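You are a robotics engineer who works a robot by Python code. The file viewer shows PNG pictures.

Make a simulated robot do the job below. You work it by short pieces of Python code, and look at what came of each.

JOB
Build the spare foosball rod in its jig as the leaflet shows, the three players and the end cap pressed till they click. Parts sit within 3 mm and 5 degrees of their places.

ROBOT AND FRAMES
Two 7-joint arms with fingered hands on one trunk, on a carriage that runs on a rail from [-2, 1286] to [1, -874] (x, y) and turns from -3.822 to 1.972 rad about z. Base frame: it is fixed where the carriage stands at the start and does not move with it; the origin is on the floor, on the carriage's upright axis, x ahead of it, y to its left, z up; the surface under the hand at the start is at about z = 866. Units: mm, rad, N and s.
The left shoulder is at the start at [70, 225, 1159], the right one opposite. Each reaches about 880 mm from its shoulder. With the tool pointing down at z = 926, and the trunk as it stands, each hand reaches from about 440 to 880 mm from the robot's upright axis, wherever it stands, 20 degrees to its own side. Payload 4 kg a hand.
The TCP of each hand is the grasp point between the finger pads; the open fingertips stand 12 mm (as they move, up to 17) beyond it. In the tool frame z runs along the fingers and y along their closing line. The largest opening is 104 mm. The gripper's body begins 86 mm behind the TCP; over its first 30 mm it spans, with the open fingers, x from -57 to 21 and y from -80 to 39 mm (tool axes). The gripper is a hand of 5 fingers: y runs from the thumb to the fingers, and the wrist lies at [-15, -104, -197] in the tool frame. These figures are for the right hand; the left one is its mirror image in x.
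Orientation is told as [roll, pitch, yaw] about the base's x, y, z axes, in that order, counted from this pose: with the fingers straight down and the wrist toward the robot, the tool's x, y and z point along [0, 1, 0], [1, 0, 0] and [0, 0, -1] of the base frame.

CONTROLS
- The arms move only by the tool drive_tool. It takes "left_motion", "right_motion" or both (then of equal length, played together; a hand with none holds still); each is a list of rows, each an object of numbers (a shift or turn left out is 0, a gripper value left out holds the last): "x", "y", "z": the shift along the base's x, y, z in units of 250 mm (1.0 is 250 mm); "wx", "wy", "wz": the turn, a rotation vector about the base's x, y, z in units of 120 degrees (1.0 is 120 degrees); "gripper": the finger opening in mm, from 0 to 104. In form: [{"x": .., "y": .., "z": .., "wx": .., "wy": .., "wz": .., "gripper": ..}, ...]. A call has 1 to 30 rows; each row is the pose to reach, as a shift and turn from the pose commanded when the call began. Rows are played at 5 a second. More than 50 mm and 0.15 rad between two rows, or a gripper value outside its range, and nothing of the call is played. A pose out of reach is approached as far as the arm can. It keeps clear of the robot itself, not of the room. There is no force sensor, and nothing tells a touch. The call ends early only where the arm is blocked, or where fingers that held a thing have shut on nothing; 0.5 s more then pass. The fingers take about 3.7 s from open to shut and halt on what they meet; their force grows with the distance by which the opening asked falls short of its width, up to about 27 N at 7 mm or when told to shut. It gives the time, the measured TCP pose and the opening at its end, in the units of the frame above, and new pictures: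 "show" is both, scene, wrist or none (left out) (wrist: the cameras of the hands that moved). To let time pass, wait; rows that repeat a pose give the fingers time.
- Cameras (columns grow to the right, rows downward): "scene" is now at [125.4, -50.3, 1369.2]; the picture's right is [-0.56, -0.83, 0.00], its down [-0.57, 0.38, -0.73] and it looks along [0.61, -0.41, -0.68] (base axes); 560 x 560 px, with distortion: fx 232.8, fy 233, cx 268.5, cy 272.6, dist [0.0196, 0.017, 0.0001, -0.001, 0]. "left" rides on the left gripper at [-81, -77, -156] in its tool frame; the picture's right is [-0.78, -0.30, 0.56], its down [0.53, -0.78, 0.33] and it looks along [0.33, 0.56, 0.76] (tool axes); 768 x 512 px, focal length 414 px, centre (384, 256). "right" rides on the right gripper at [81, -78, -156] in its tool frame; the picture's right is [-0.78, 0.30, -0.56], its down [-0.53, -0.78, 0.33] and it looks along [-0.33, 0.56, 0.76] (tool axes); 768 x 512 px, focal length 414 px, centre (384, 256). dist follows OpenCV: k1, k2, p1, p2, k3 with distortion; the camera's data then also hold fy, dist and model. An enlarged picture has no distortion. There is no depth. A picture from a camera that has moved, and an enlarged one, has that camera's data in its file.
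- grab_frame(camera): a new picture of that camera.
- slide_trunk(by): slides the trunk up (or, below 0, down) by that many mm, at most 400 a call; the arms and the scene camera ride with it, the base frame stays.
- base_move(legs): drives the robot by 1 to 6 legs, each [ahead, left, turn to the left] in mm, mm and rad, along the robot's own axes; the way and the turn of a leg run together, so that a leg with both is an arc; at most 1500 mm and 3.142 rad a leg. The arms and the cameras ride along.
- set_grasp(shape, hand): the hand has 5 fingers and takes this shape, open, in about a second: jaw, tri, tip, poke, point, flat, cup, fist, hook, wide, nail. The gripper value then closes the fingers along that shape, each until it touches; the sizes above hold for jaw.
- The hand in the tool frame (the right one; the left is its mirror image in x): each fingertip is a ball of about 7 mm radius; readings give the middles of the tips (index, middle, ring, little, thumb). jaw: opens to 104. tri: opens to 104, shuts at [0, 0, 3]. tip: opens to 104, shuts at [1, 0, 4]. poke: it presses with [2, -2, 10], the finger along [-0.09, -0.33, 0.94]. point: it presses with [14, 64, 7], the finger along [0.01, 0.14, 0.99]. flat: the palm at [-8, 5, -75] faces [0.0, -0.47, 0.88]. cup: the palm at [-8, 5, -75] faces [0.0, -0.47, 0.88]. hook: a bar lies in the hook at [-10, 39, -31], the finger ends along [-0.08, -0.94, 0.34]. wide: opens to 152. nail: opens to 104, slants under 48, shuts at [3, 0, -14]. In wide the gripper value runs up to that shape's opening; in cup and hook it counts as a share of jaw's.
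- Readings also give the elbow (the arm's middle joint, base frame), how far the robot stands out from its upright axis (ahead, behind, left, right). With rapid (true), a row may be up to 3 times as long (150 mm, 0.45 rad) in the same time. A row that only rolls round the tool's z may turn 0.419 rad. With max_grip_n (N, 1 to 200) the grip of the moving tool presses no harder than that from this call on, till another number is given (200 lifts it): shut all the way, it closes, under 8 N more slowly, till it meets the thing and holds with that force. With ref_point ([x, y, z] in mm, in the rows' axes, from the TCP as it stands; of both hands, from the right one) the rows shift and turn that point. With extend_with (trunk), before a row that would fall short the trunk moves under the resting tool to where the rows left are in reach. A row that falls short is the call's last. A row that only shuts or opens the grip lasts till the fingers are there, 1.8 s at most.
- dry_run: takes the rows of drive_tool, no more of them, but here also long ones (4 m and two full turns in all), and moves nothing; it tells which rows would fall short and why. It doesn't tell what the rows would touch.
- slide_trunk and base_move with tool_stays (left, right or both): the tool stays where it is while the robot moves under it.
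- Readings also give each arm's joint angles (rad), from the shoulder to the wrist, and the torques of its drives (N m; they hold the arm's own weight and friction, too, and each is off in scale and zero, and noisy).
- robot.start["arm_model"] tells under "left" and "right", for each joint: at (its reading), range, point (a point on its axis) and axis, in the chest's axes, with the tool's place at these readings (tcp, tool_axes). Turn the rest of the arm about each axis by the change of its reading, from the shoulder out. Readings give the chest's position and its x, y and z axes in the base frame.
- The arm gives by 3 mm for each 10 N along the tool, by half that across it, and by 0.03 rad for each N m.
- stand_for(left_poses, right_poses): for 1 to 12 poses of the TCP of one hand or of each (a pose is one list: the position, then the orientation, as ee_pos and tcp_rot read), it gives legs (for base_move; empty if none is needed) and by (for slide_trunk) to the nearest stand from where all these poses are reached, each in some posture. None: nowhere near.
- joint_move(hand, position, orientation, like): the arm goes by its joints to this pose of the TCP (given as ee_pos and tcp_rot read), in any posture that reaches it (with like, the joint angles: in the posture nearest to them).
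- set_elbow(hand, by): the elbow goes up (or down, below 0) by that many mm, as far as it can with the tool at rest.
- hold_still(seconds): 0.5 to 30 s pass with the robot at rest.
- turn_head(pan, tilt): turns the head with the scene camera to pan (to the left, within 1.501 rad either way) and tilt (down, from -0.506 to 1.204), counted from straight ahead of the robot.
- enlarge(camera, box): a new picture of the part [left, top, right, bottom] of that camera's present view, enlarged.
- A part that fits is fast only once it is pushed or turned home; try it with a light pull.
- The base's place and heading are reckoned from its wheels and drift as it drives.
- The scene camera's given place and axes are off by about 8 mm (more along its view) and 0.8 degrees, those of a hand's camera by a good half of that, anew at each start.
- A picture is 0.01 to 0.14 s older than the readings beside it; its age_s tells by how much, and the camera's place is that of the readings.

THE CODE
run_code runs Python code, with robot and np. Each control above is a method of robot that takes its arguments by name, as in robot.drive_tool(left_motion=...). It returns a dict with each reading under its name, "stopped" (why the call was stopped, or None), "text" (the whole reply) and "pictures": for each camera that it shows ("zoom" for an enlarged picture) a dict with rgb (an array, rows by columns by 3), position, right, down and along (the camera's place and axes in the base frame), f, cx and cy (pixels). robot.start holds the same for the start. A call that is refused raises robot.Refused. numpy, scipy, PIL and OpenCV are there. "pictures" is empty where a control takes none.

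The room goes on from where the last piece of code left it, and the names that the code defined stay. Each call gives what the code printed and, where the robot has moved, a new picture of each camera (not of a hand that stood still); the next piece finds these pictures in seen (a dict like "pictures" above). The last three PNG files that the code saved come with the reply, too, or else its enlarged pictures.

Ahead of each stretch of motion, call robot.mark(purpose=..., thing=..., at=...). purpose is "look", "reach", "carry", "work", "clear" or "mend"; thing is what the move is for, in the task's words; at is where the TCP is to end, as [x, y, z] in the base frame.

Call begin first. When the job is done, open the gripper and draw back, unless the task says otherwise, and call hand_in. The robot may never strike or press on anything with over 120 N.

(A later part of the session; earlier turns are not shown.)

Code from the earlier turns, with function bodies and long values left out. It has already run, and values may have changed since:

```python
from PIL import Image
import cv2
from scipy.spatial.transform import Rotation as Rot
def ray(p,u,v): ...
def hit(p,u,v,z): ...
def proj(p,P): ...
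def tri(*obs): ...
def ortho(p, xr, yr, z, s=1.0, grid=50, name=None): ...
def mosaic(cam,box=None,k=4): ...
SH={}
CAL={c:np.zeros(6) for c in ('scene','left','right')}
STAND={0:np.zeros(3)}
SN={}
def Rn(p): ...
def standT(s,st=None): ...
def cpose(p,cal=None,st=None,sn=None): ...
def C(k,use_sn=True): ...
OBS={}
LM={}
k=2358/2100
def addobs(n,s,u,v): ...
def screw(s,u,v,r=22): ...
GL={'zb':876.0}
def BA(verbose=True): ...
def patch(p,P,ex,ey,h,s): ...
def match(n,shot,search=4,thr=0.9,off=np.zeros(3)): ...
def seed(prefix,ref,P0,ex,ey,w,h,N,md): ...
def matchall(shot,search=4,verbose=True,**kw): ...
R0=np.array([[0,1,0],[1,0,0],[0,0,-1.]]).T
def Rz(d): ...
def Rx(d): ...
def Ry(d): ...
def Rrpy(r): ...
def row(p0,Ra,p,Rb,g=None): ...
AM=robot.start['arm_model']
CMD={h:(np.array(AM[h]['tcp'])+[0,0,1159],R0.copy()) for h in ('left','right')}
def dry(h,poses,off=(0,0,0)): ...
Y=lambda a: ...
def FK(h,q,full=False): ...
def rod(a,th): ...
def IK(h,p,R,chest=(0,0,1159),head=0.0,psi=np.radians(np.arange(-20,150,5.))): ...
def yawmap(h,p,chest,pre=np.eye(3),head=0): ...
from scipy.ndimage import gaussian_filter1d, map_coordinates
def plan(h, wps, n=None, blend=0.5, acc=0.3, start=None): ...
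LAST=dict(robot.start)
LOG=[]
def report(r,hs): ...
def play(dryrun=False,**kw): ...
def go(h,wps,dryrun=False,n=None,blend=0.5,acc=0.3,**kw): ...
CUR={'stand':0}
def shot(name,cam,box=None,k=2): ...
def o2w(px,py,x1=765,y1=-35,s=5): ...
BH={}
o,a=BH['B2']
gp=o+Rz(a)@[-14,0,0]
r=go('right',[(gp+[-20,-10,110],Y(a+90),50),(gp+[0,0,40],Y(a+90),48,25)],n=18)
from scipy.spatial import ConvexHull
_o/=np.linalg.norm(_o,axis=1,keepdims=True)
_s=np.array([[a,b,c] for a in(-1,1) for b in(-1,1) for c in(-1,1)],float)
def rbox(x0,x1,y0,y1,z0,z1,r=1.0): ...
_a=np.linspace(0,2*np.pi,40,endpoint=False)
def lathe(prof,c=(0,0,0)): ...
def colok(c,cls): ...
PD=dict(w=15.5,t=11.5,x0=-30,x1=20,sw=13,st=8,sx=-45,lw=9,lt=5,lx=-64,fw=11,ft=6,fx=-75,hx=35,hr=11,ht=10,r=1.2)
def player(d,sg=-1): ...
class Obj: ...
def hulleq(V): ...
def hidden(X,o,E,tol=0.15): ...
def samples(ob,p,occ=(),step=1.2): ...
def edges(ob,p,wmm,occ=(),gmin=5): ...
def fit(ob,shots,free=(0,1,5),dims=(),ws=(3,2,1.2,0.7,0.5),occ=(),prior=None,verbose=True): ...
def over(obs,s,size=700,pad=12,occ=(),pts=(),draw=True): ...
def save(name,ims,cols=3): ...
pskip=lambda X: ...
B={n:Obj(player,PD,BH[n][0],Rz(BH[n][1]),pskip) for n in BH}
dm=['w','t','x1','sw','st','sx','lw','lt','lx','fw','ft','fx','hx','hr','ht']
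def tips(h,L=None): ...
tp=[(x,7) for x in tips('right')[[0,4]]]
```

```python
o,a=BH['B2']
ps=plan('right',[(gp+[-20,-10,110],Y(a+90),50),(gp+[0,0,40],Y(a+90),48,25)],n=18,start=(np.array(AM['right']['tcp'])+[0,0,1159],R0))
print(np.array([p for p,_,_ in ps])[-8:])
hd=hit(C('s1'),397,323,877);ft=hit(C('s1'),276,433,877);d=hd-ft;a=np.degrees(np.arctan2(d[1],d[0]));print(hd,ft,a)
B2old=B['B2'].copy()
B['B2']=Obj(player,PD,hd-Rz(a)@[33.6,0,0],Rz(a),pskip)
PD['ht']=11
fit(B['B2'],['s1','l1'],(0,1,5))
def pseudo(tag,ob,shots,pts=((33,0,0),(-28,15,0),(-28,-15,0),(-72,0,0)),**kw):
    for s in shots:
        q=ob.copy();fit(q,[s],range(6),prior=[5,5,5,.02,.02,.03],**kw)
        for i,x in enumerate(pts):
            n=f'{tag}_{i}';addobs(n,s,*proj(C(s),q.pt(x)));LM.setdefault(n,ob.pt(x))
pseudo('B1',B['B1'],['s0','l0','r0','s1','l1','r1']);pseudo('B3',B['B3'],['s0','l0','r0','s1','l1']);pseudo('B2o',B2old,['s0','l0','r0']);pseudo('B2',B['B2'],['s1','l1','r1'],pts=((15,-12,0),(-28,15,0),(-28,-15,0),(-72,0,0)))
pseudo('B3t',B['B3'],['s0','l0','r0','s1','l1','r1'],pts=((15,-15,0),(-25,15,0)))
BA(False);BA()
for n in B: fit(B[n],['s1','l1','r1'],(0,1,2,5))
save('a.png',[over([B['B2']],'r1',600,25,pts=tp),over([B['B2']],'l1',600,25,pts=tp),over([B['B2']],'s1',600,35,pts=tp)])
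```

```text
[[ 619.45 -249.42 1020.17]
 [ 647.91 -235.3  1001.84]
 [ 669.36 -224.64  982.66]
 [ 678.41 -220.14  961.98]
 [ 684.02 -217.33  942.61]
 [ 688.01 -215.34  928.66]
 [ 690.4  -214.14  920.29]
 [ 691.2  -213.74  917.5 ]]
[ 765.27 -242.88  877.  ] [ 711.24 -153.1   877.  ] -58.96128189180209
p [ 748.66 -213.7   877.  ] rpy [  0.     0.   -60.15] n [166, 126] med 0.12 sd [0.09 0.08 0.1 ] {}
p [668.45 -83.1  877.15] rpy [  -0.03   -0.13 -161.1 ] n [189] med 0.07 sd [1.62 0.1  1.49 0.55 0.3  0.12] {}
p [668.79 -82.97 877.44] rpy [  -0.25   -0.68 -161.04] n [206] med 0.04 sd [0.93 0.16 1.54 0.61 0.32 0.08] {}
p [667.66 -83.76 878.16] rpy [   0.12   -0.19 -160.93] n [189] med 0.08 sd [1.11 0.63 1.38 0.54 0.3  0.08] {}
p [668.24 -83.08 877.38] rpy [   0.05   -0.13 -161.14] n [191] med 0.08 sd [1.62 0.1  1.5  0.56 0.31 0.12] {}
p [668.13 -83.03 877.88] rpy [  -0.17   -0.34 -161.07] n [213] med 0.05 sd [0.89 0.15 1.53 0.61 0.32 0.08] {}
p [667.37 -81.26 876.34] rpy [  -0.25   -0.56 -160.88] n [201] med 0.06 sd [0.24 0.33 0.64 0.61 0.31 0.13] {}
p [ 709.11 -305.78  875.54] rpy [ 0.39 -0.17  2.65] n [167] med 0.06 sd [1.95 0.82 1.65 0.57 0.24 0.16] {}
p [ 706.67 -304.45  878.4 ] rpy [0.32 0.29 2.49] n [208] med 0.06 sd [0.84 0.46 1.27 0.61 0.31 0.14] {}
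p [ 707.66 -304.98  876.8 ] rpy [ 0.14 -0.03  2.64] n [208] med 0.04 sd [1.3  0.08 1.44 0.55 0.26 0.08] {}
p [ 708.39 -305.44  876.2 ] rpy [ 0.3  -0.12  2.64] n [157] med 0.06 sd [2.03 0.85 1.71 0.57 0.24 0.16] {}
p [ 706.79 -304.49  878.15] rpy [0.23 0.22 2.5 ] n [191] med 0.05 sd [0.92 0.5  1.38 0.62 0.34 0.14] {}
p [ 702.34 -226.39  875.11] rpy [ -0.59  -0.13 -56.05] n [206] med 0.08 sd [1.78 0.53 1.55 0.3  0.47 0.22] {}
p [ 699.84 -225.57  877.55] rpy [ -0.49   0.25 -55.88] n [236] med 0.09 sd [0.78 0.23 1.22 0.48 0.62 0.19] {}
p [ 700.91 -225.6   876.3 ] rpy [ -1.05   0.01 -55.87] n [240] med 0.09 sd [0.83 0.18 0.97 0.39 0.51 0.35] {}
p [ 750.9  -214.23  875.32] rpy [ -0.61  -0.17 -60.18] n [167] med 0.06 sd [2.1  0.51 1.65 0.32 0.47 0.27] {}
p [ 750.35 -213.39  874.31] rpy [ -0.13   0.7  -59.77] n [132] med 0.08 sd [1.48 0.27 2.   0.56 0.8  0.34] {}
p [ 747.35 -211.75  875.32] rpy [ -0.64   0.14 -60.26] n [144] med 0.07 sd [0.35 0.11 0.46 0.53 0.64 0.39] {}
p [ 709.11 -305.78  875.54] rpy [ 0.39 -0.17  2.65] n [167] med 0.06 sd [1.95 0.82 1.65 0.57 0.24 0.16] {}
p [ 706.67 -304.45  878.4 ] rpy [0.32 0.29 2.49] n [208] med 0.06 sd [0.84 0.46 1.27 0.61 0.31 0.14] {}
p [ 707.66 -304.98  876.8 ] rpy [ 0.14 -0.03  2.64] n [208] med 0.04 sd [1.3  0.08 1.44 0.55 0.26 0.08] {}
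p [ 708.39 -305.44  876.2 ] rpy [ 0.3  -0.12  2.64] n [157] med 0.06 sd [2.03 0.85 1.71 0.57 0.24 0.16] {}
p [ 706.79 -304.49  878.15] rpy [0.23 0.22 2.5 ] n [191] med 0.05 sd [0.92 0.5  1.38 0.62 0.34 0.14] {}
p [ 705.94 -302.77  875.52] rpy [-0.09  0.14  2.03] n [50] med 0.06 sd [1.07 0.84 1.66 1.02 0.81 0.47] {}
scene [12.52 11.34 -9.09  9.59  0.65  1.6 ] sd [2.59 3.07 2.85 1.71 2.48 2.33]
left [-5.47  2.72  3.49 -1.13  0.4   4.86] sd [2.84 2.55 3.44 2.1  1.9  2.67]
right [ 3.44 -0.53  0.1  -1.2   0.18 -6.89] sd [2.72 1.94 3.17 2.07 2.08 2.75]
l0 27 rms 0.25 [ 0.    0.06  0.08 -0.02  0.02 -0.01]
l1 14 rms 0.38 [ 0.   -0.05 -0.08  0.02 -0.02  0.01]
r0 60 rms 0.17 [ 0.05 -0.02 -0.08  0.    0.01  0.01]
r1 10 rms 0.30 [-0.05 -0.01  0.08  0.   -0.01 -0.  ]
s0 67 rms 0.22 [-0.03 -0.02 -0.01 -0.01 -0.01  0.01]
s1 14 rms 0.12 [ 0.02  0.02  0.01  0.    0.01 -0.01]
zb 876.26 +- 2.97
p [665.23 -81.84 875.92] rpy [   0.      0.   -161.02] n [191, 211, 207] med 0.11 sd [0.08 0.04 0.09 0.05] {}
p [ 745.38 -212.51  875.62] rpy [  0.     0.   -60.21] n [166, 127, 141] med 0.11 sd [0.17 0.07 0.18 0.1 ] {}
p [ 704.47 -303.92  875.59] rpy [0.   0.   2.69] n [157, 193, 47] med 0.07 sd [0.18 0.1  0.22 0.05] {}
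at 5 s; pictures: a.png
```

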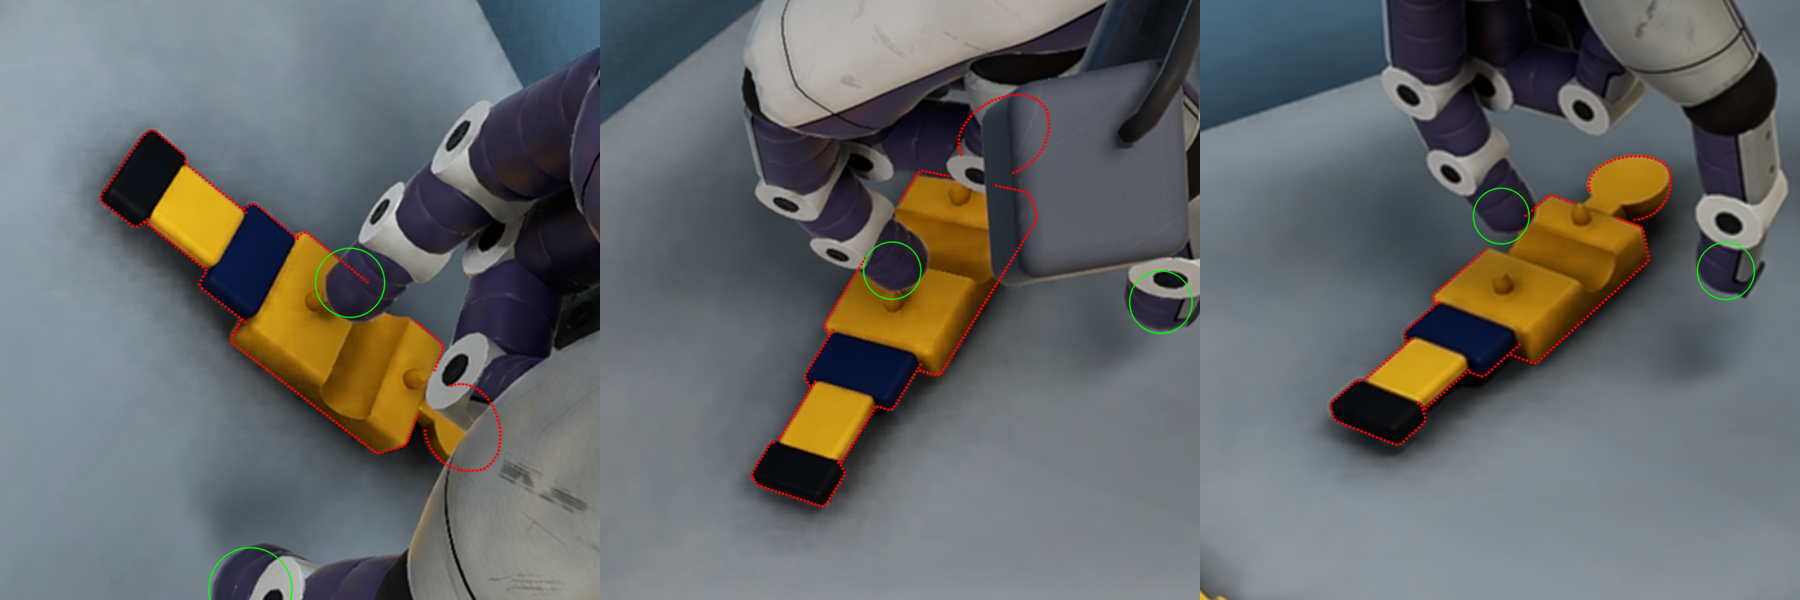

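```python
def yawof(R): return np.degrees(np.arctan2(R[1,0],R[0,0]))
ob=B['B2'];gp=ob.pt([-12.5,0.5,0]);gp[2]=875.3;a=yawof(ob.R);print(gp,a)
robot.mark(purpose='reach',thing='first player back half',at=gp.tolist())
r=go('right',[(gp+[0,0,28],Y(a+90),48,22),(gp,None,48,12)])
shot('r2','right',[192,160,576,416],2);shot('l2','left',[450,20,642,148],4);shot('s2','scene',[150,205,243,298],6)
fit(ob,['r2','s2'],(0,1,2,5))
tp=[(x,7) for x in tips('right')[[0,4]]];print([(x-ob.p)@ob.R for x,_ in tp])
save('a.png',[over([ob],s,600,25,pts=tp) for s in ('r2','l2','s2')])
```

```text
[ 739.6  -201.41  875.3 ] -60.213571576451905
9 rows
right t 7.0 pos [740.8, -200.8, 876.7] err [1.2  0.61 1.4 ] rot err [-7.56 -0.89  3.14] grip 47.8
  q [1.072, 0.431, -0.763, 1.028, 0.995, -1.14, -0.204] tau [28.36, 2.11, 4.5, 4.15, 0.21, 0.66, 0.07] elbow [351.3, -354.2, 1023.5] chest [0.2, -0.3, 1158.9]
  tips [[0.2, 31.5, 3.7], [-9.7, -4.0, -46.7], [-25.6, -7.0, -55.2], [-37.0, -7.4, -62.5], [-0.1, -32.8, 2.7]]
right joints allow a turn about the tool's z of [1.92, -0.698]
p [ 748.31 -213.02  873.28] rpy [  0.     0.   -60.19] n [107, 134] med 0.13 sd [0.28 0.11 0.25 0.13] {}
[array([-14.59,  31.05,  -0.37]), array([-14.13, -33.24,   0.82])]
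at 7 s; pictures: scene, right, a.png
```

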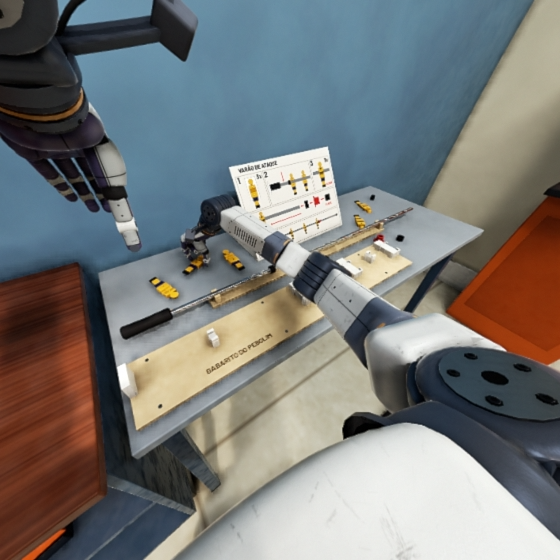

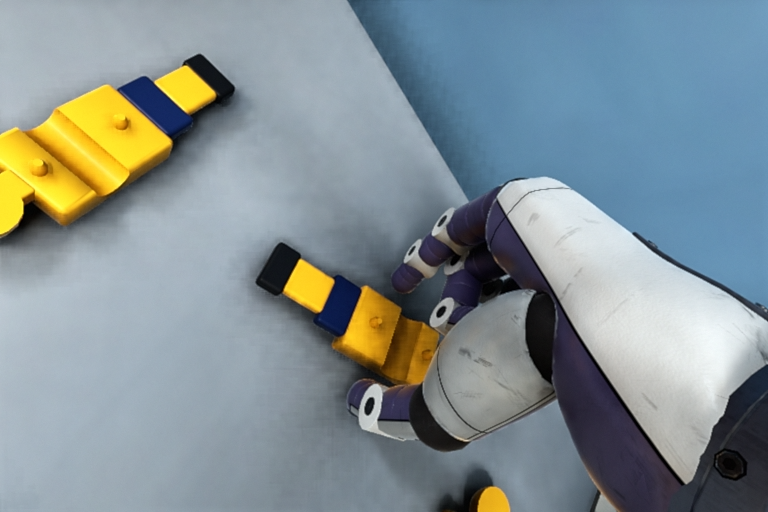

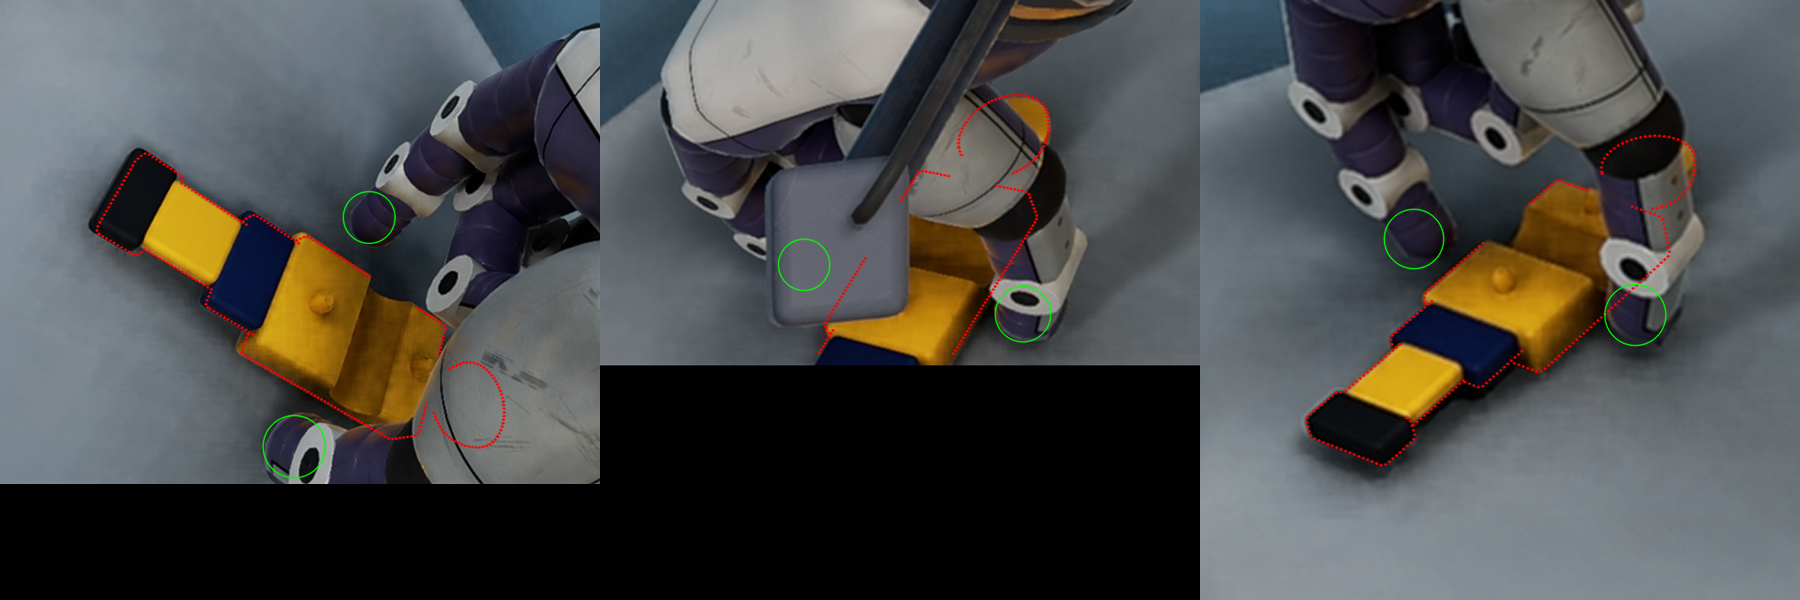

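```python
shot('r2','right',None,2)
fit(ob,['s1','l1','r1'],(0,1,2,5))
P2=((15,-12,0),(-28,15,0),(-28,-15,0),(-72,0,0))
pseudo('B1',B['B1'],['r2']);pseudo('B2',ob,['r2','s2'],pts=P2)
BA()
for n in B: fit(B[n],['s1','l1','r1','r2'],(0,1,2,5))
print([(x-ob.p)@ob.R for x,_ in tp])
for s,L in (('r0',robot.start),('r1',LOG[1][0]),('r2',LOG[2][0])):
    p=SH[s];P,T=FK('right',L['right_joint angles']);P=P+L['chest position']
    print(s,'cam in FK tool',T.T@(p['position']-P),Rot.from_matrix(T.T@Rn(p)).as_rotvec()*1000)
    P,T=np.array(L['right_ee_pos']),Rrpy(L['right_tcp_rot'])
    print(s,'cam in read tool',T.T@(p['position']-P),Rot.from_matrix(T.T@Rn(p)).as_rotvec()*1000)
```

```text
p [ 745.38 -212.51  875.61] rpy [  0.     0.   -60.21] n [166, 127, 141] med 0.11 sd [0.17 0.07 0.18 0.1 ] {}
p [665.51 -81.26 877.12] rpy [   0.08   -0.67 -160.7 ] n [148] med 0.06 sd [0.2  0.36 0.7  0.66 0.36 0.17] {}
p [ 745.47 -211.56  876.71] rpy [ -0.18   0.04 -60.19] n [142] med 0.08 sd [0.29 0.11 0.51 0.61 0.79 0.29] {}
p [ 747.24 -212.82  874.2 ] rpy [ -0.57   0.03 -60.16] n [133] med 0.07 sd [2.47 0.58 1.98 0.39 0.56 0.31] {}
scene [ 14.61   6.96 -11.29  11.48   0.34   2.88] sd [2.39 1.61 1.95 1.16 2.43 2.03]
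left [-6.03 -0.53 -0.87 -0.23 -0.69  4.8 ] sd [2.13 1.94 2.43 1.92 1.66 2.3 ]
right [ 8.17 -0.36 -2.67  0.28  0.36 -5.32] sd [1.41 1.32 2.14 1.77 1.51 2.32]
l0 27 rms 0.26 [ 0.    0.07  0.09 -0.02  0.02 -0.01]
l1 14 rms 0.46 [ 0.01 -0.06 -0.08  0.02 -0.02  0.01]
r0 60 rms 0.18 [ 0.11 -0.   -0.11  0.    0.02 -0.01]
r1 10 rms 0.37 [-0.01 -0.2   0.21  0.05  0.08  0.24]
r2 8 rms 0.24 [-0.06  0.14 -0.09 -0.05 -0.09 -0.23]
s0 67 rms 0.21 [-0.04 -0.02 -0.01 -0.01 -0.01  0.01]
s1 14 rms 0.13 [ 0.02  0.03 -0.    0.    0.   -0.01]
s2 4 rms 0.12 [ 0.01 -0.01  0.01  0.    0.    0.  ]
zb 875.47 +- 2.83
p [667.43 -81.54 875.84] rpy [   0.      0.   -160.71] n [190, 211, 209, 147] med 0.09 sd [0.07 0.04 0.07 0.04] {}
p [ 748.2  -211.92  875.79] rpy [  0.     0.   -59.86] n [167, 129, 142, 142] med 0.11 sd [0.13 0.05 0.15 0.08] {}
p [ 707.46 -303.65  875.86] rpy [0.   0.   2.93] n [160, 192, 46, 15] med 0.09 sd [0.19 0.1  0.22 0.05] {}
[array([-13.42,  30.68,  -2.89]), array([-13.32, -33.62,  -1.69])]
r0 cam in FK tool [  81.67  -77.95 -156.87] [-674.7   673.58 2505.95]
r0 cam in read tool [  82.15  -78.9  -154.92] [-675.78  672.9  2504.8 ]
r1 cam in FK tool [  81.44  -78.74 -155.81] [-675.42  671.52 2507.9 ]
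r1 cam in read tool [  81.92  -78.82 -155.18] [-675.52  673.19 2505.44]
r2 cam in FK tool [  81.65  -78.29 -156.77] [-674.86  673.39 2503.69]
r2 cam in read tool [  81.33  -79.34 -155.64] [-670.91  675.96 2505.09]
at 7 s; pictures: 094_zoom.png, 095_zoom.png, 096_zoom.png
```

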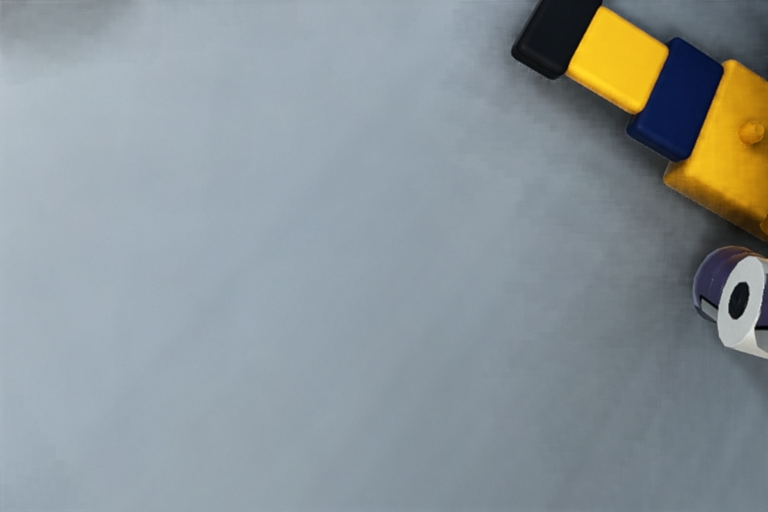

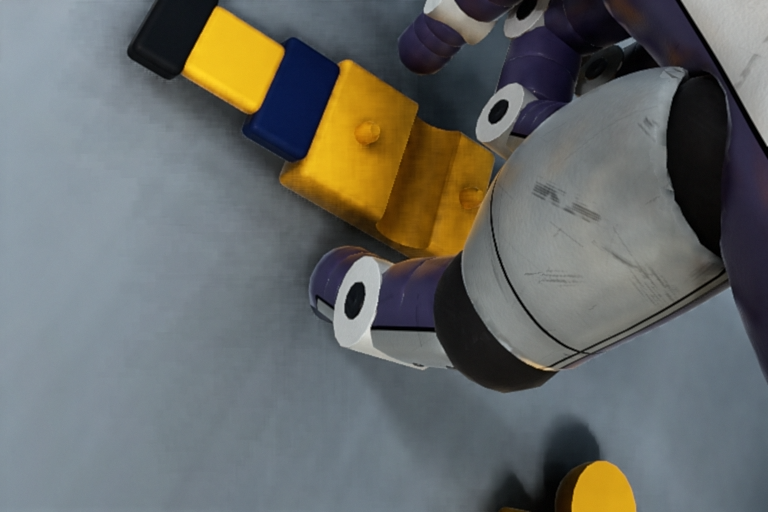

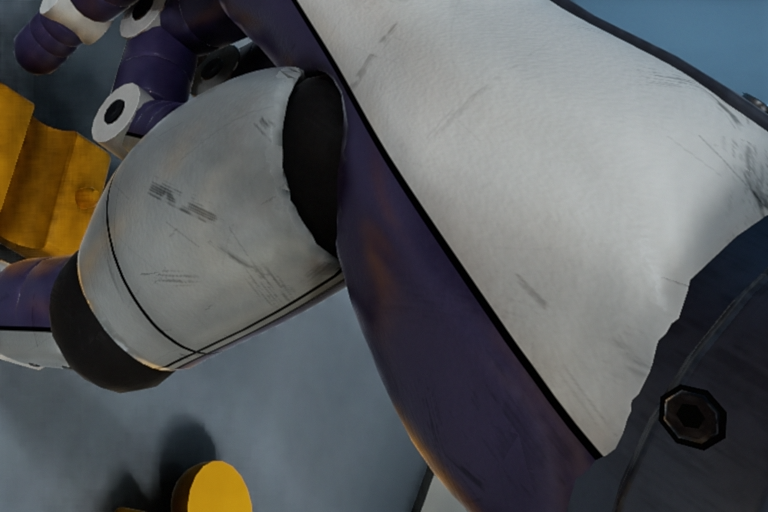

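```python
import inspect
def BA(verbose=True,last=8):
    names=[n for n in OBS if len(OBS[n])>1]
    shots=[s for s in SH if any(s in OBS[n] for n in names)]
    grp=lambda s:SH[s].get('grp',s);grps=list(dict.fromkeys(grp(s) for s in shots))
    cams=list(CAL);sts=[s for s in STAND if s!=0]
    x=np.concatenate([CAL[c] for c in cams]+[STAND[s] for s in sts]+[SN.get(s,np.zeros(6)) for s in grps]+[[GL['zb']]]+[LM[n] for n in names])
    i_st=18;i_sn=i_st+3*len(sts);i_z=i_sn+6*len(grps);i_p=i_z+1
    per={s:np.array([i for i,n in enumerate(names) if s in OBS[n]]) for s in shots}
    uv={s:np.array([OBS[names[i]][s] for i in per[s]]) for s in shots}
    sg={s:np.array([1.5 if names[i][0]=='m' else max(0.5,0.12*SH[s]['f']/np.linalg.norm(LM[names[i]]-SH[s]['position'])) for i in per[s]]) for s in shots}
    prs=np.concatenate([(1 if c=='scene' else 0.6)*np.array([0.012,0.012,0.012,6,6,9]) for c in cams]+[[8,15,0.02]]*len(sts)+[[0.0015]*3+[0.6]*3 for g in grps])
    def rs(s,y,P):
        p=SH[s];R,o=cpose(p,y[:6],y[6:9],y[9:]);q=(P-o)@R
        return np.stack([p['f']*q[:,0]/q[:,2]+p['cx'],p['f']*q[:,1]/q[:,2]+p['cy']],1)-uv[s]
    for it in range(12):
        H=np.zeros((len(x),len(x)));g=np.zeros(len(x));pp={};PP=x[i_p:].reshape(-1,3)
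        for s in shots:
            p=SH[s];ci=cams.index(p['cam']);j=grps.index(grp(s));has=p['stand']!=0
            idx=np.r_[6*ci+np.arange(6),(i_st+3*sts.index(p['stand'])+np.arange(3)) if has else [-1]*3,i_sn+6*j+np.arange(6)].astype(int)
            y=np.where(idx>=0,x[idx],0);P=PP[per[s]];e=rs(s,y,P);pp[s]=e;m=len(P)
            nn=np.linalg.norm(e,axis=1)/sg[s];w=np.repeat(1/sg[s]**2/(1+(nn/max(3,2*np.median(nn)))**2),2)
            J=np.zeros((2*m,15+3*m))
            for a in range(15):
                d=np.zeros(15);d[a]=1e-6;J[:,a]=(rs(s,y+d,P)-e).ravel()/1e-6
            for a in range(3): J[np.arange(2*m),15+3*np.repeat(np.arange(m),2)+a]=(rs(s,y,P+1e-4*np.eye(3)[a])-e).ravel()/1e-4
            ii=np.r_[idx,(i_p+3*per[s][:,None]+np.arange(3)).ravel()];J=J[:,ii>=0];ii=ii[ii>=0]
            H[np.ix_(ii,ii)]+=J.T@(J*w[:,None]);g[ii]+=J.T@(w*e.ravel())
        H[np.arange(i_z),np.arange(i_z)]+=1/prs**2;g[:i_z]+=x[:i_z]/prs**2;H[i_z,i_z]+=0.01;g[i_z]+=0.01*(x[i_z]-877)
        for i,n in enumerate(names):
            if n[:3] in('txt','scr'):
                k=i_p+3*i+2;w=100 if n[0]=='t' else 25;e=x[k]-x[i_z]-(0.3 if n[0]=='s' else 0)
                H[k,k]+=w;H[i_z,i_z]+=w;H[k,i_z]-=w;H[i_z,k]-=w;g[k]+=w*e;g[i_z]-=w*e
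        H[np.arange(i_p,len(x)),np.arange(i_p,len(x))]+=1e-3
        dx=-np.linalg.solve(H,g);x+=dx
        if np.abs(dx[:i_p]).max()<5e-3: break
    sd=np.sqrt(np.diag(np.linalg.inv(H)))
    for ci,c in enumerate(cams): CAL[c]=x[6*ci:6*ci+6].copy()
    for j,s in enumerate(sts): STAND[s]=x[i_st+3*j:i_st+3*j+3].copy()
    for s in SH:
        if grp(s) in grps: j=grps.index(grp(s));SN[s]=x[i_sn+6*j:i_sn+6*j+6].copy()
    GL['zb']=x[i_z]
    for i,n in enumerate(names): LM[n]=x[i_p+3*i:i_p+3*i+3].copy()
    if verbose:
        sc=np.array([1000]*3+[1]*3)
        for ci,c in enumerate(cams): print(c,CAL[c]*sc,'sd',sd[6*ci:6*ci+6]*sc)
        for j,s in enumerate(sts): print('stand',s,STAND[s]*[1,1,1000],sd[i_st+3*j:i_st+3*j+3]*[1,1,1000])
        for s in shots[-last:]: print(s,len(per[s]),'rms %.2f'%np.sqrt((pp[s]**2).mean()),SN[s]*sc)
        print('zb %.2f +- %.2f'%(GL['zb'],sd[i_z]))
def setgrp(name):
    p=SH[name];p['grp']=name
    for s,q in SH.items():
        if s==name: break
        if q['cam']==p['cam'] and q['stand']==p['stand'] and np.linalg.norm(q['position']-p['position'])<0.5 and np.linalg.norm(q['along']-p['along'])+np.linalg.norm(q['right']-p['right'])<6e-4:
            p['grp']=q.get('grp',s)
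            if s in SN: SN[name]=SN[s]
            break
for s in SH: setgrp(s)
def shot(name,cam,box=None,k=2):
    SH.pop(name,None);SN.pop(name,None);SH[name]=mosaic(cam,box,k);SH[name]['stand']=CUR['stand'];SH[name]['log']=len(LOG)-1;setgrp(name);return SH[name]
BA()
for n in B: fit(B[n],['s1','l1','r1','r2'],(0,1,2,5))
print([(x-ob.p)@ob.R for x,_ in tp])
ND=dict(a=25.6,b=16.6,wt=4.1,h=4,fw=14.7,fx=49,nw=19.8,g1=10,g2=6.3,st=3,sy=9.7,H=19)
def nest(d):
    a,b,wt,h,H=d['a'],d['b'],d['wt'],d['h'],-d['H'];r=0.5
    o=[(rbox(-a-1,d['fx'],-d['fw'],d['fw'],H,0,r),'w'),(rbox(-a-wt,-a,-d['nw'],d['nw'],H,h,r),'w')]
    for s in(-1,1):
        o+=[(rbox(-a,-a+d['g1'],s*b,s*(b+wt),H,h,r),'w'),(rbox(a-d['g2'],a,s*b,s*(b+wt),H,h,r),'w'),(rbox(a,a+d['st'],s*d['sy'],s*(b+wt),H,h,r),'w')]
    return o
c0=tri((C('r0'),771,1061),(C('s0'),1157*k,887*k))[0];print(c0)
N={}
for i in range(3):
    N[i]=Obj(nest,ND,c0+[27.6,-185*i,-4],np.eye(3),lambda X:X[:,2]<-15)
fit(N[0],['r0','s0'],(0,1,2,5));fit(N[0],['r0','s0'],(0,1,2,5),[k_ for k_ in ND if k_!='H'],ws=(1.2,0.8,0.6,0.5))
for i in (1,2):
    N[i].p=N[0].pt([0,-185*i,0]);fit(N[i],['r0','s0'],(0,1,2,5))
save('a.png',[over([N[0]],'r0',600),over([N[0]],'s0',600),over([N[2]],'r0',600)])
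```

```text
scene [14.34  8.72 -9.48 10.49  0.8   2.41] sd [2.74 2.75 2.69 1.76 2.22 2.1 ]
left [-4.68  1.01  0.91 -0.83 -0.17  4.87] sd [2.73 2.47 3.07 1.85 1.8  2.24]
right [ 6.23  0.13 -1.11 -0.21  0.42 -5.92] sd [2.45 2.18 2.69 1.86 1.78 2.17]
s0 67 rms 0.20 [-0.29 -0.07  0.   -0.06 -0.09 -0.01]
r0 60 rms 0.18 [ 0.42 -0.28 -0.15 -0.06  0.18 -0.01]
l0 27 rms 0.29 [ 0.05  0.2   0.07  0.04  0.04 -0.03]
r1 10 rms 0.33 [-0.67 -0.58  0.88  0.04  0.18  0.38]
l1 14 rms 0.40 [ 0.05  0.2   0.07  0.04  0.04 -0.03]
s1 14 rms 0.12 [-0.29 -0.07  0.   -0.06 -0.09 -0.01]
r2 8 rms 0.17 [ 0.36  0.4  -0.54  0.04 -0.3  -0.32]
s2 4 rms 0.13 [-0.29 -0.07  0.   -0.06 -0.09 -0.01]
zb 875.62 +- 2.38
p [666.77 -81.82 876.18] rpy [   0.      0.   -160.86] n [190, 211, 204, 147] med 0.10 sd [0.07 0.04 0.07 0.04] {}
p [ 747.13 -212.31  876.19] rpy [  0.     0.   -60.04] n [167, 129, 141, 142] med 0.11 sd [0.13 0.06 0.15 0.08] {}
p [ 706.33 -303.84  876.21] rpy [0.   0.   2.78] n [158, 190, 48, 14] med 0.06 sd [0.18 0.1  0.21 0.05] {}
[array([-13.31,  31.75,  -3.29]), array([-13.01, -32.55,  -2.09])]
[ 406.21 -398.61  884.02]
p [ 435.25 -398.56  880.16] rpy [0.  0.  0.1] n [164, 72] med 0.10 sd [0.18 0.12 0.39 0.14] {}
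p [ 435.21 -398.75  880.89] rpy [0.   0.   0.05] n [160, 71] med 0.05 sd [0.29 0.16 0.86 0.14] {'a': 25.6, 'b': 16.72, 'wt': 4.01, 'h': 3.36, 'fw': 14.29, 'fx': 48.8, 'nw': 19.64, 'g1': 11.03, 'g2': 5.98, 'st': 2.07, 'sy': 11.35}
p [ 431.08 -581.46  887.79] rpy [0.   0.   0.06] n [44, 70] med 0.31 sd [0.39 0.63 0.63 0.36] {}
p [ 435.19 -764.1   880.71] rpy [0.  0.  0.6] n [30, 77] med 0.22 sd [0.32 0.95 0.67 0.35] {}
at 7 s; pictures: a.png
```

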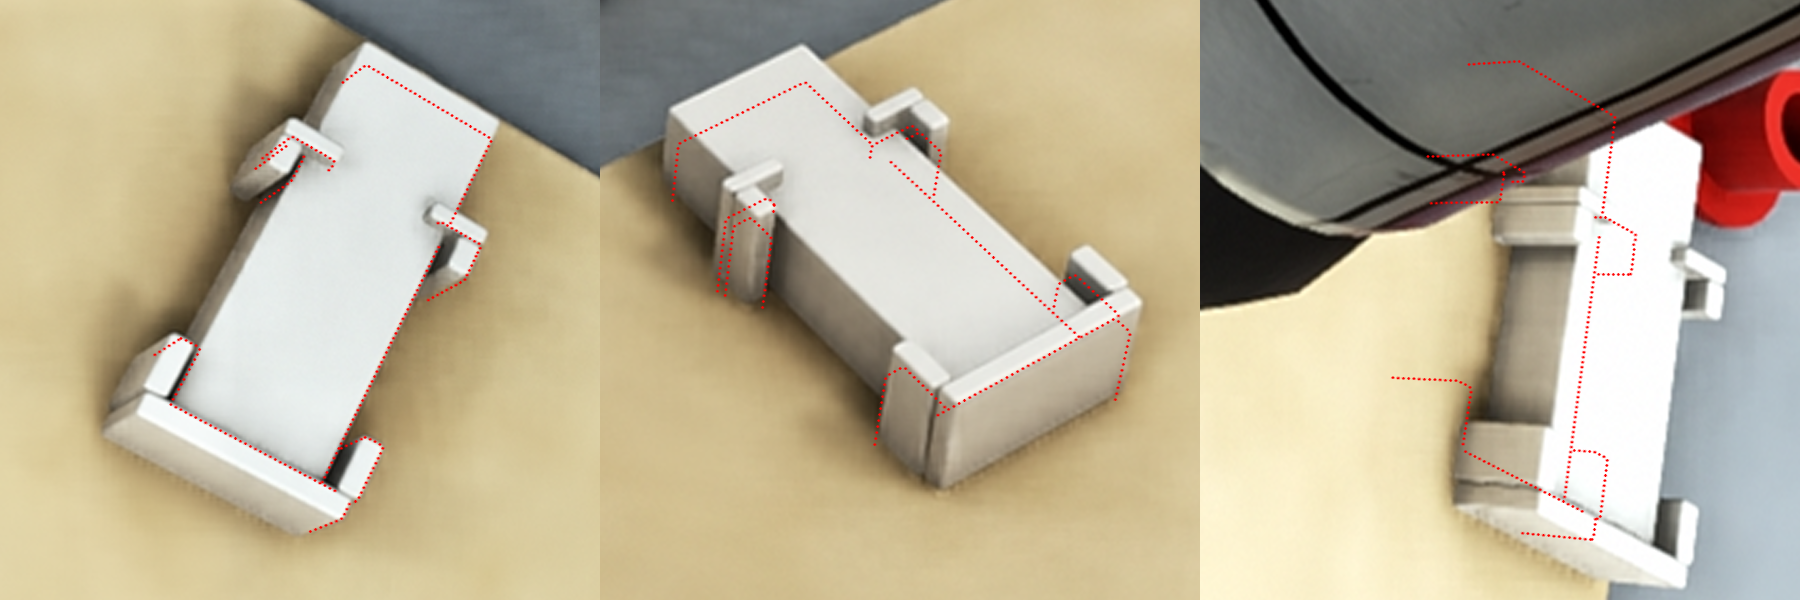

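```python
ND.update(a=25.6,b=16.6,wt=4.1,h=4,fw=14.7,fx=49,nw=19.8,g1=10,g2=6.3,st=3,sy=9.7,H=19)
c1=tri((C('r0'),828,863),(C('s0'),1037*k,802*k));c2=tri((C('r0'),890,898),(C('s0'),1081*k,780*k));print(c1,c2)
N[0].p=(c1[0]+c2[0])/2-[49,0,0];N[0].R=np.eye(3)
fit(N[0],['r0','s0'],(0,1,2,5),ws=(2,1.2,.7,.5));fit(N[0],['r0','s0'],(0,1,2,5),[k_ for k_ in ND if k_!='H'],ws=(1.2,0.8,0.6,0.5))
for i in (1,2):
    N[i].p=N[0].pt([0,-185*i,0]);N[i].R=N[0].R.copy();fit(N[i],['r0','s0'],(0,1,2,5))
save('a.png',[over([N[0]],'r0',600),over([N[0]],'s0',600),over([N[2]],'r0',600)])
```

```text
(array([ 483.61, -380.96,  889.71]), [0.1, 0.1]) (array([ 482.43, -409.32,  892.64]), [0.5, 0.5])
p [ 431.81 -395.27  893.04] rpy [0.   0.   0.04] n [183, 170] med 0.13 sd [0.12 0.09 0.19 0.11] {}
p [ 431.46 -395.31  892.89] rpy [0.   0.   0.03] n [185, 172] med 0.05 sd [0.21 0.13 0.23 0.11] {'a': 25.6, 'b': 16.84, 'wt': 3.97, 'h': 4.28, 'fw': 14.74, 'fx': 47.91, 'nw': 19.62, 'g1': 10.76, 'g2': 6.01, 'st': 3.62, 'sy': 10.25}
p [ 431.55 -581.08  892.78] rpy [0.  0.  0.7] n [54, 98] med 0.32 sd [0.32 0.47 0.53 0.31] {}
p [ 431.73 -765.45  892.21] rpy [0.   0.   0.28] n [66, 73] med 0.35 sd [0.23 0.58 0.49 0.33] {}
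at 7 s; pictures: a.png
```

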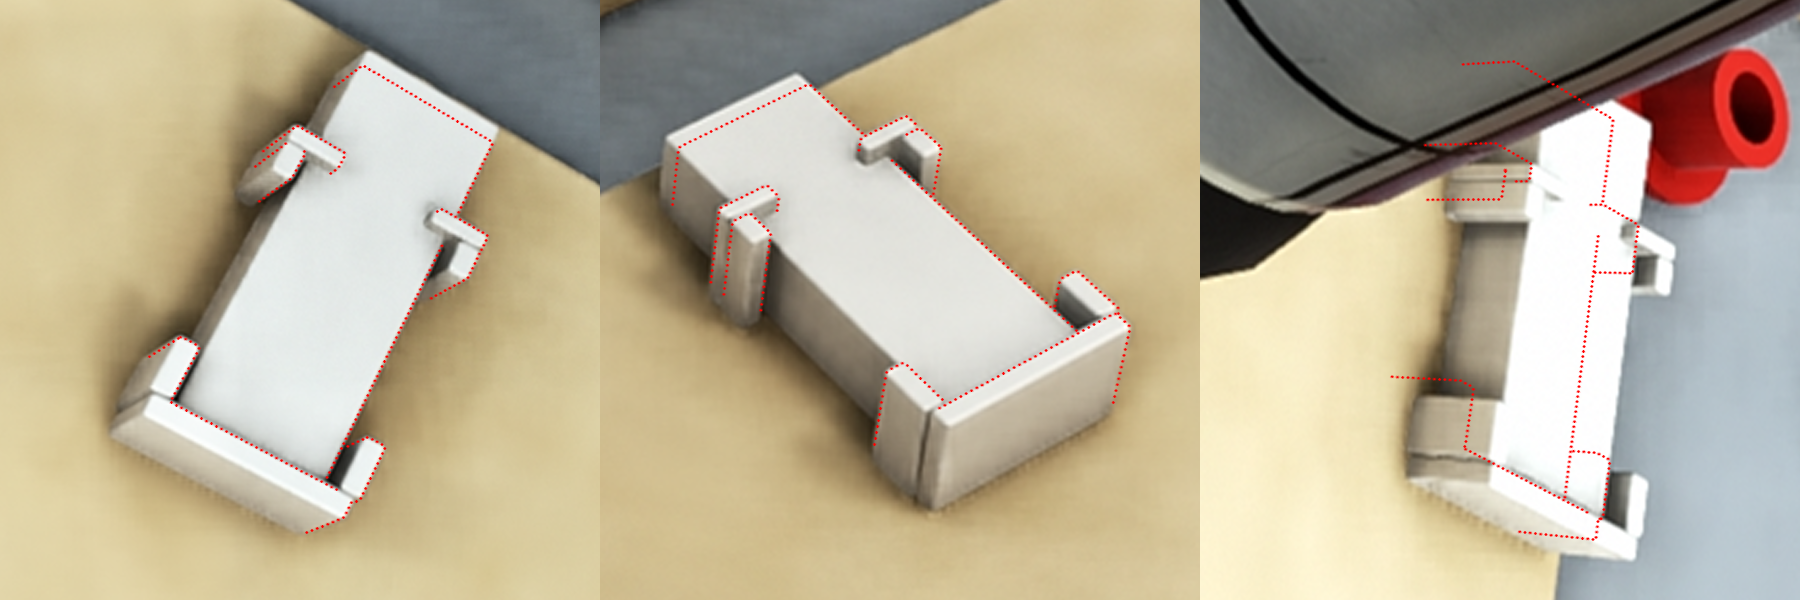

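```python
ND['fx']=51;ND['H']=17.5
fit(N[0],['r0','s0'],(0,1,2,5),[k_ for k_ in ND if k_!='H'],ws=(1.2,0.8,0.6,0.5))
for i in (1,2):
    N[i].p=N[0].pt([0,-190.5*i,0]);N[i].R=N[0].R.copy();fit(N[i],['r0','s0'],(0,1,5))
ob=B['B2']
r=play(right=[(CMD['right'][0]+[0,0,-1.0],CMD['right'][1],40),(CMD['right'][0]+[0,0,-1.0],CMD['right'][1],0)],max_grip_n=15)
shot('r3','right',[192,160,576,416],2);shot('s3','scene',[150,205,243,298],6)
B2g=ob.copy();print(ob);fit(B2g,['r3','s3'],range(6))
tp=[(x,7) for x in tips('right')[[0,4]]];print([(x-B2g.p)@B2g.R for x,_ in tp])
save('a.png',[over([B2g],s,600,25,pts=tp) for s in ('r3','s3')]+[over([N[2]],'r0',600)])
```

```text
p [ 431.38 -395.21  892.85] rpy [0.   0.   0.04] n [215, 198] med 0.05 sd [0.19 0.1  0.2  0.1 ] {'a': 25.55, 'b': 16.75, 'wt': 4.13, 'h': 4.38, 'fw': 14.86, 'fx': 51.42, 'nw': 19.53, 'g1': 10.76, 'g2': 5.9, 'st': 3.71, 'sy': 10.12}
p [ 431.38 -585.28  892.85] rpy [0.   0.   0.02] n [95, 210] med 0.06 sd [0.05 0.07 0.13] {}
p [ 431.48 -775.41  892.85] rpy [0.   0.   0.03] n [194, 218] med 0.08 sd [0.05 0.06 0.12] {}
right t 8.9 pos [739.6, -200.8, 875.3] err [-0.    0.61  1.  ] rot err [-6.2  -1.25  2.13] grip 29.7
  q [1.07, 0.431, -0.763, 1.028, 0.993, -1.138, -0.204] tau [29.13, 2.94, 4.71, 4.43, 0.3, 0.61, 0.09] elbow [352.5, -356.1, 1021.8] chest [0.2, -0.3, 1158.9]
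  tips [[0.4, 21.0, 4.3], [-9.2, -4.1, -54.4], [-23.7, -7.3, -61.8], [-35.6, -6.7, -67.3], [0.1, -21.1, 2.2]]
right joints allow a turn about the tool's z of [1.92, -0.698]
p [ 747.13 -212.31  876.19] rpy [  0.     0.   -60.04]
p [ 747.37 -211.73  876.34] rpy [ -2.02  -0.28 -59.51] n [126, 130] med 0.16 sd [0.21 0.12 0.25 0.39 0.46 0.17] {}
[array([-13.55,  20.02,  -4.61]), array([-13.67, -22.13,  -3.91])]
at 9 s; pictures: scene, right, a.png
```

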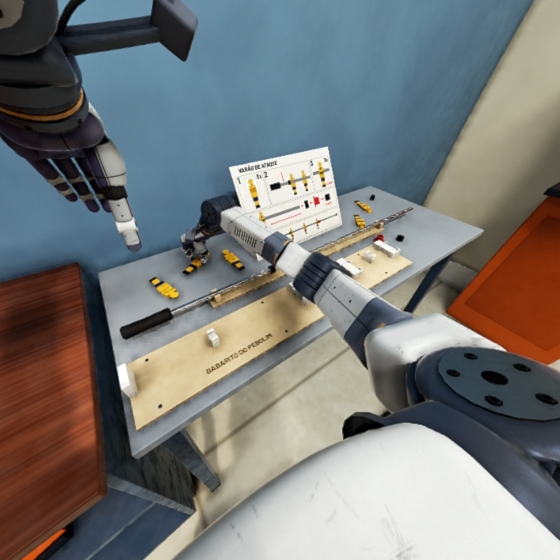

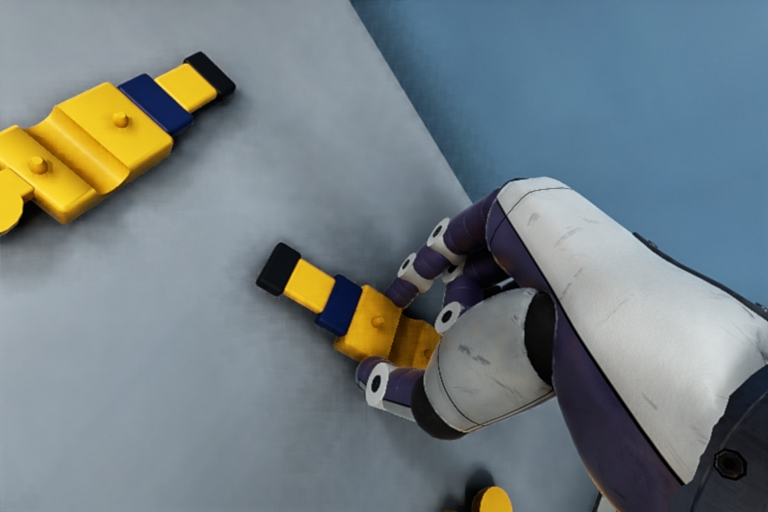

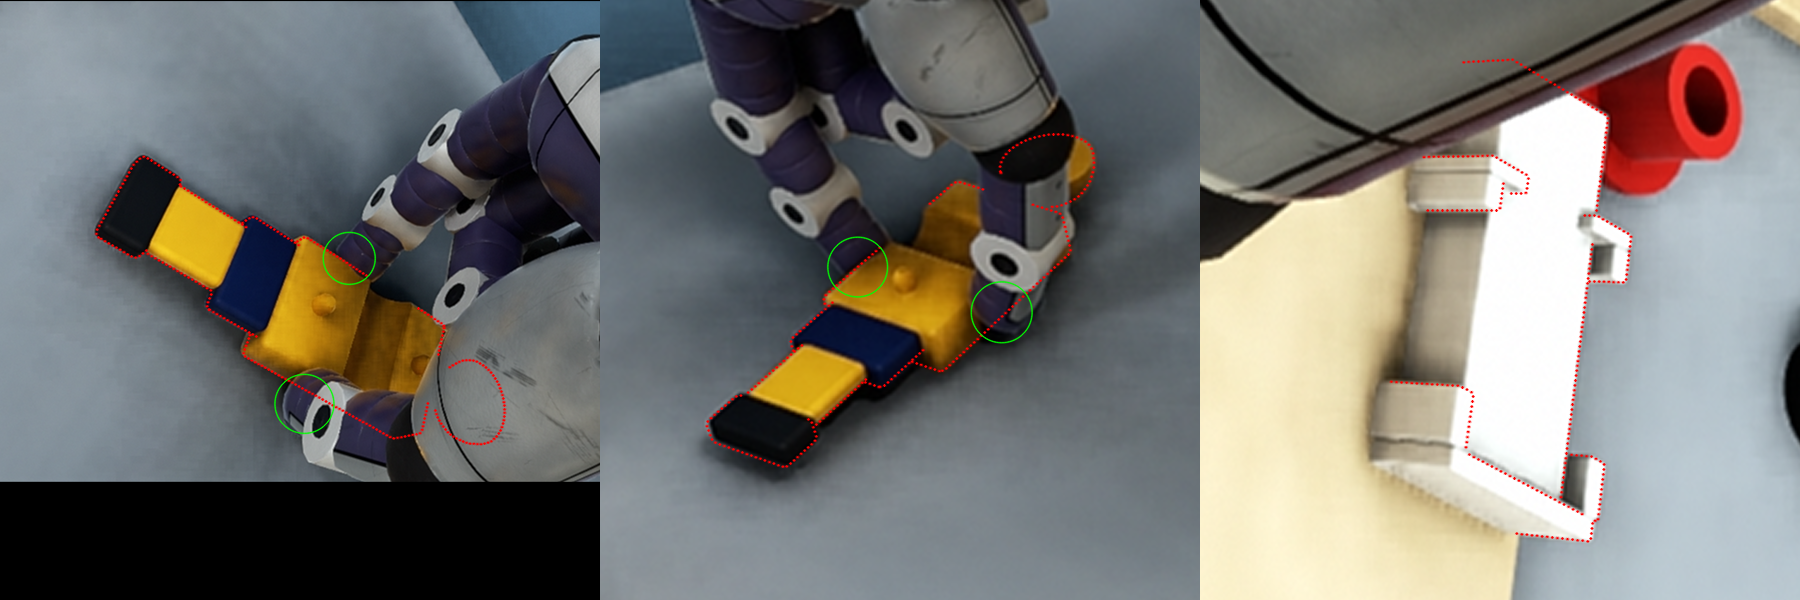

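```python
fit(B['B1'],['s1','l1','r1','r2','r0'],(0,1,2,5),dm+['r'],ws=(1,.6,.4,.3))
def seatB(i): return Obj(player,PD,N[i].pt([-(PD['x0']+PD['x1'])/2,0,PD['t']]),N[i].R,pskip)
def handfor(h,cur,tgt,hand=None):
    # world poses of the held part now and wanted -> commanded hand pose
    A,b=standT(CUR['stand']);p,R=CMD[h] if hand is None else hand;p=A@p+b;R=A@R;D=tgt.R@cur.R.T
    return A.T@(tgt.p+D@(p-cur.p)-b),A.T@D@R
cur=B2g.copy();cur.R=Rz(-59.7)
tp_,tR=handfor('right',cur,seatB(0));print(tp_)
p0=CMD['right'][0]
robot.mark(purpose='carry',thing='first player back half',at=tp_.tolist())
r=go('right',[(p0+[0,0,22],None,None,15),(p0+[-25,-14,70],None,None,35),(tp_+[20,12,55],tR),(tp_+[0,0,32],None,None,25),(tp_+[0,0,10],None,None,12)])
def boxat(cam,P,k):
    W,H=(560,560) if cam=='scene' else (768,512);p=robot.grab_frame(camera=cam)['pictures'][cam];p['cam']=cam;p['stand']=CUR['stand'];u,v=proj(C(p),P)
    return [u-W/k/2,v-H/k/2,u+W/k/2,v+H/k/2]
shot('r4','right',None,2);shot('s4','scene',boxat('scene',N[0].p,6),6)
cur=seatB(0);cur.p=cur.p+[0,0,10]
fit(cur,['r4','s4'],range(6))
save('a.png',[over([cur,N[0]],s,800,15) for s in ('r4','s4')])
```

```text
p [667.11 -81.73 876.56] rpy [   0.      0.   -160.84] n [196, 217, 210, 155, 194] med 0.05 sd [0.16 0.06 0.13 0.04] {'w': 16.01, 't': 12.9, 'x1': 19.62, 'sw': 12.83, 'st': 4.1, 'sx': -44.87, 'lw': 9.01, 'lt': 5.28, 'lx': -63.32, 'fw': 10.84, 'ft': 6.86, 'fx': -74.8, 'hx': 33.8, 'hr': 11.09, 'ht': 12.47, 'r': 1.67}
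[ 423.75 -396.71  903.71]
18 rows
right t 13.0 pos [424.0, -395.4, 914.2] err [0.25 1.31 0.49] rot err [-2.01 -1.99  3.43] grip 29.7
  q [0.422, 1.333, -0.374, 1.716, 1.991, -1.501, -1.333] tau [12.15, 14.83, 6.55, 1.83, 0.7, 0.21, 0.06] elbow [121.9, -553.8, 1087.8] chest [0.2, -0.3, 1158.5]
  tips [[0.4, 21.0, 4.3], [-9.6, -2.2, -59.2], [-24.8, -4.8, -65.2], [-36.5, -6.0, -70.5], [0.1, -21.1, 2.2]]
right joints allow a turn about the tool's z of [1.396, -2.094]
p [ 436.05 -396.15  917.83] rpy [-2.96  0.28  0.42] n [135, 104] med 0.12 sd [0.09 0.17 0.17 0.88 0.21 0.15] {}
at 13 s; pictures: scene, right, a.png
```

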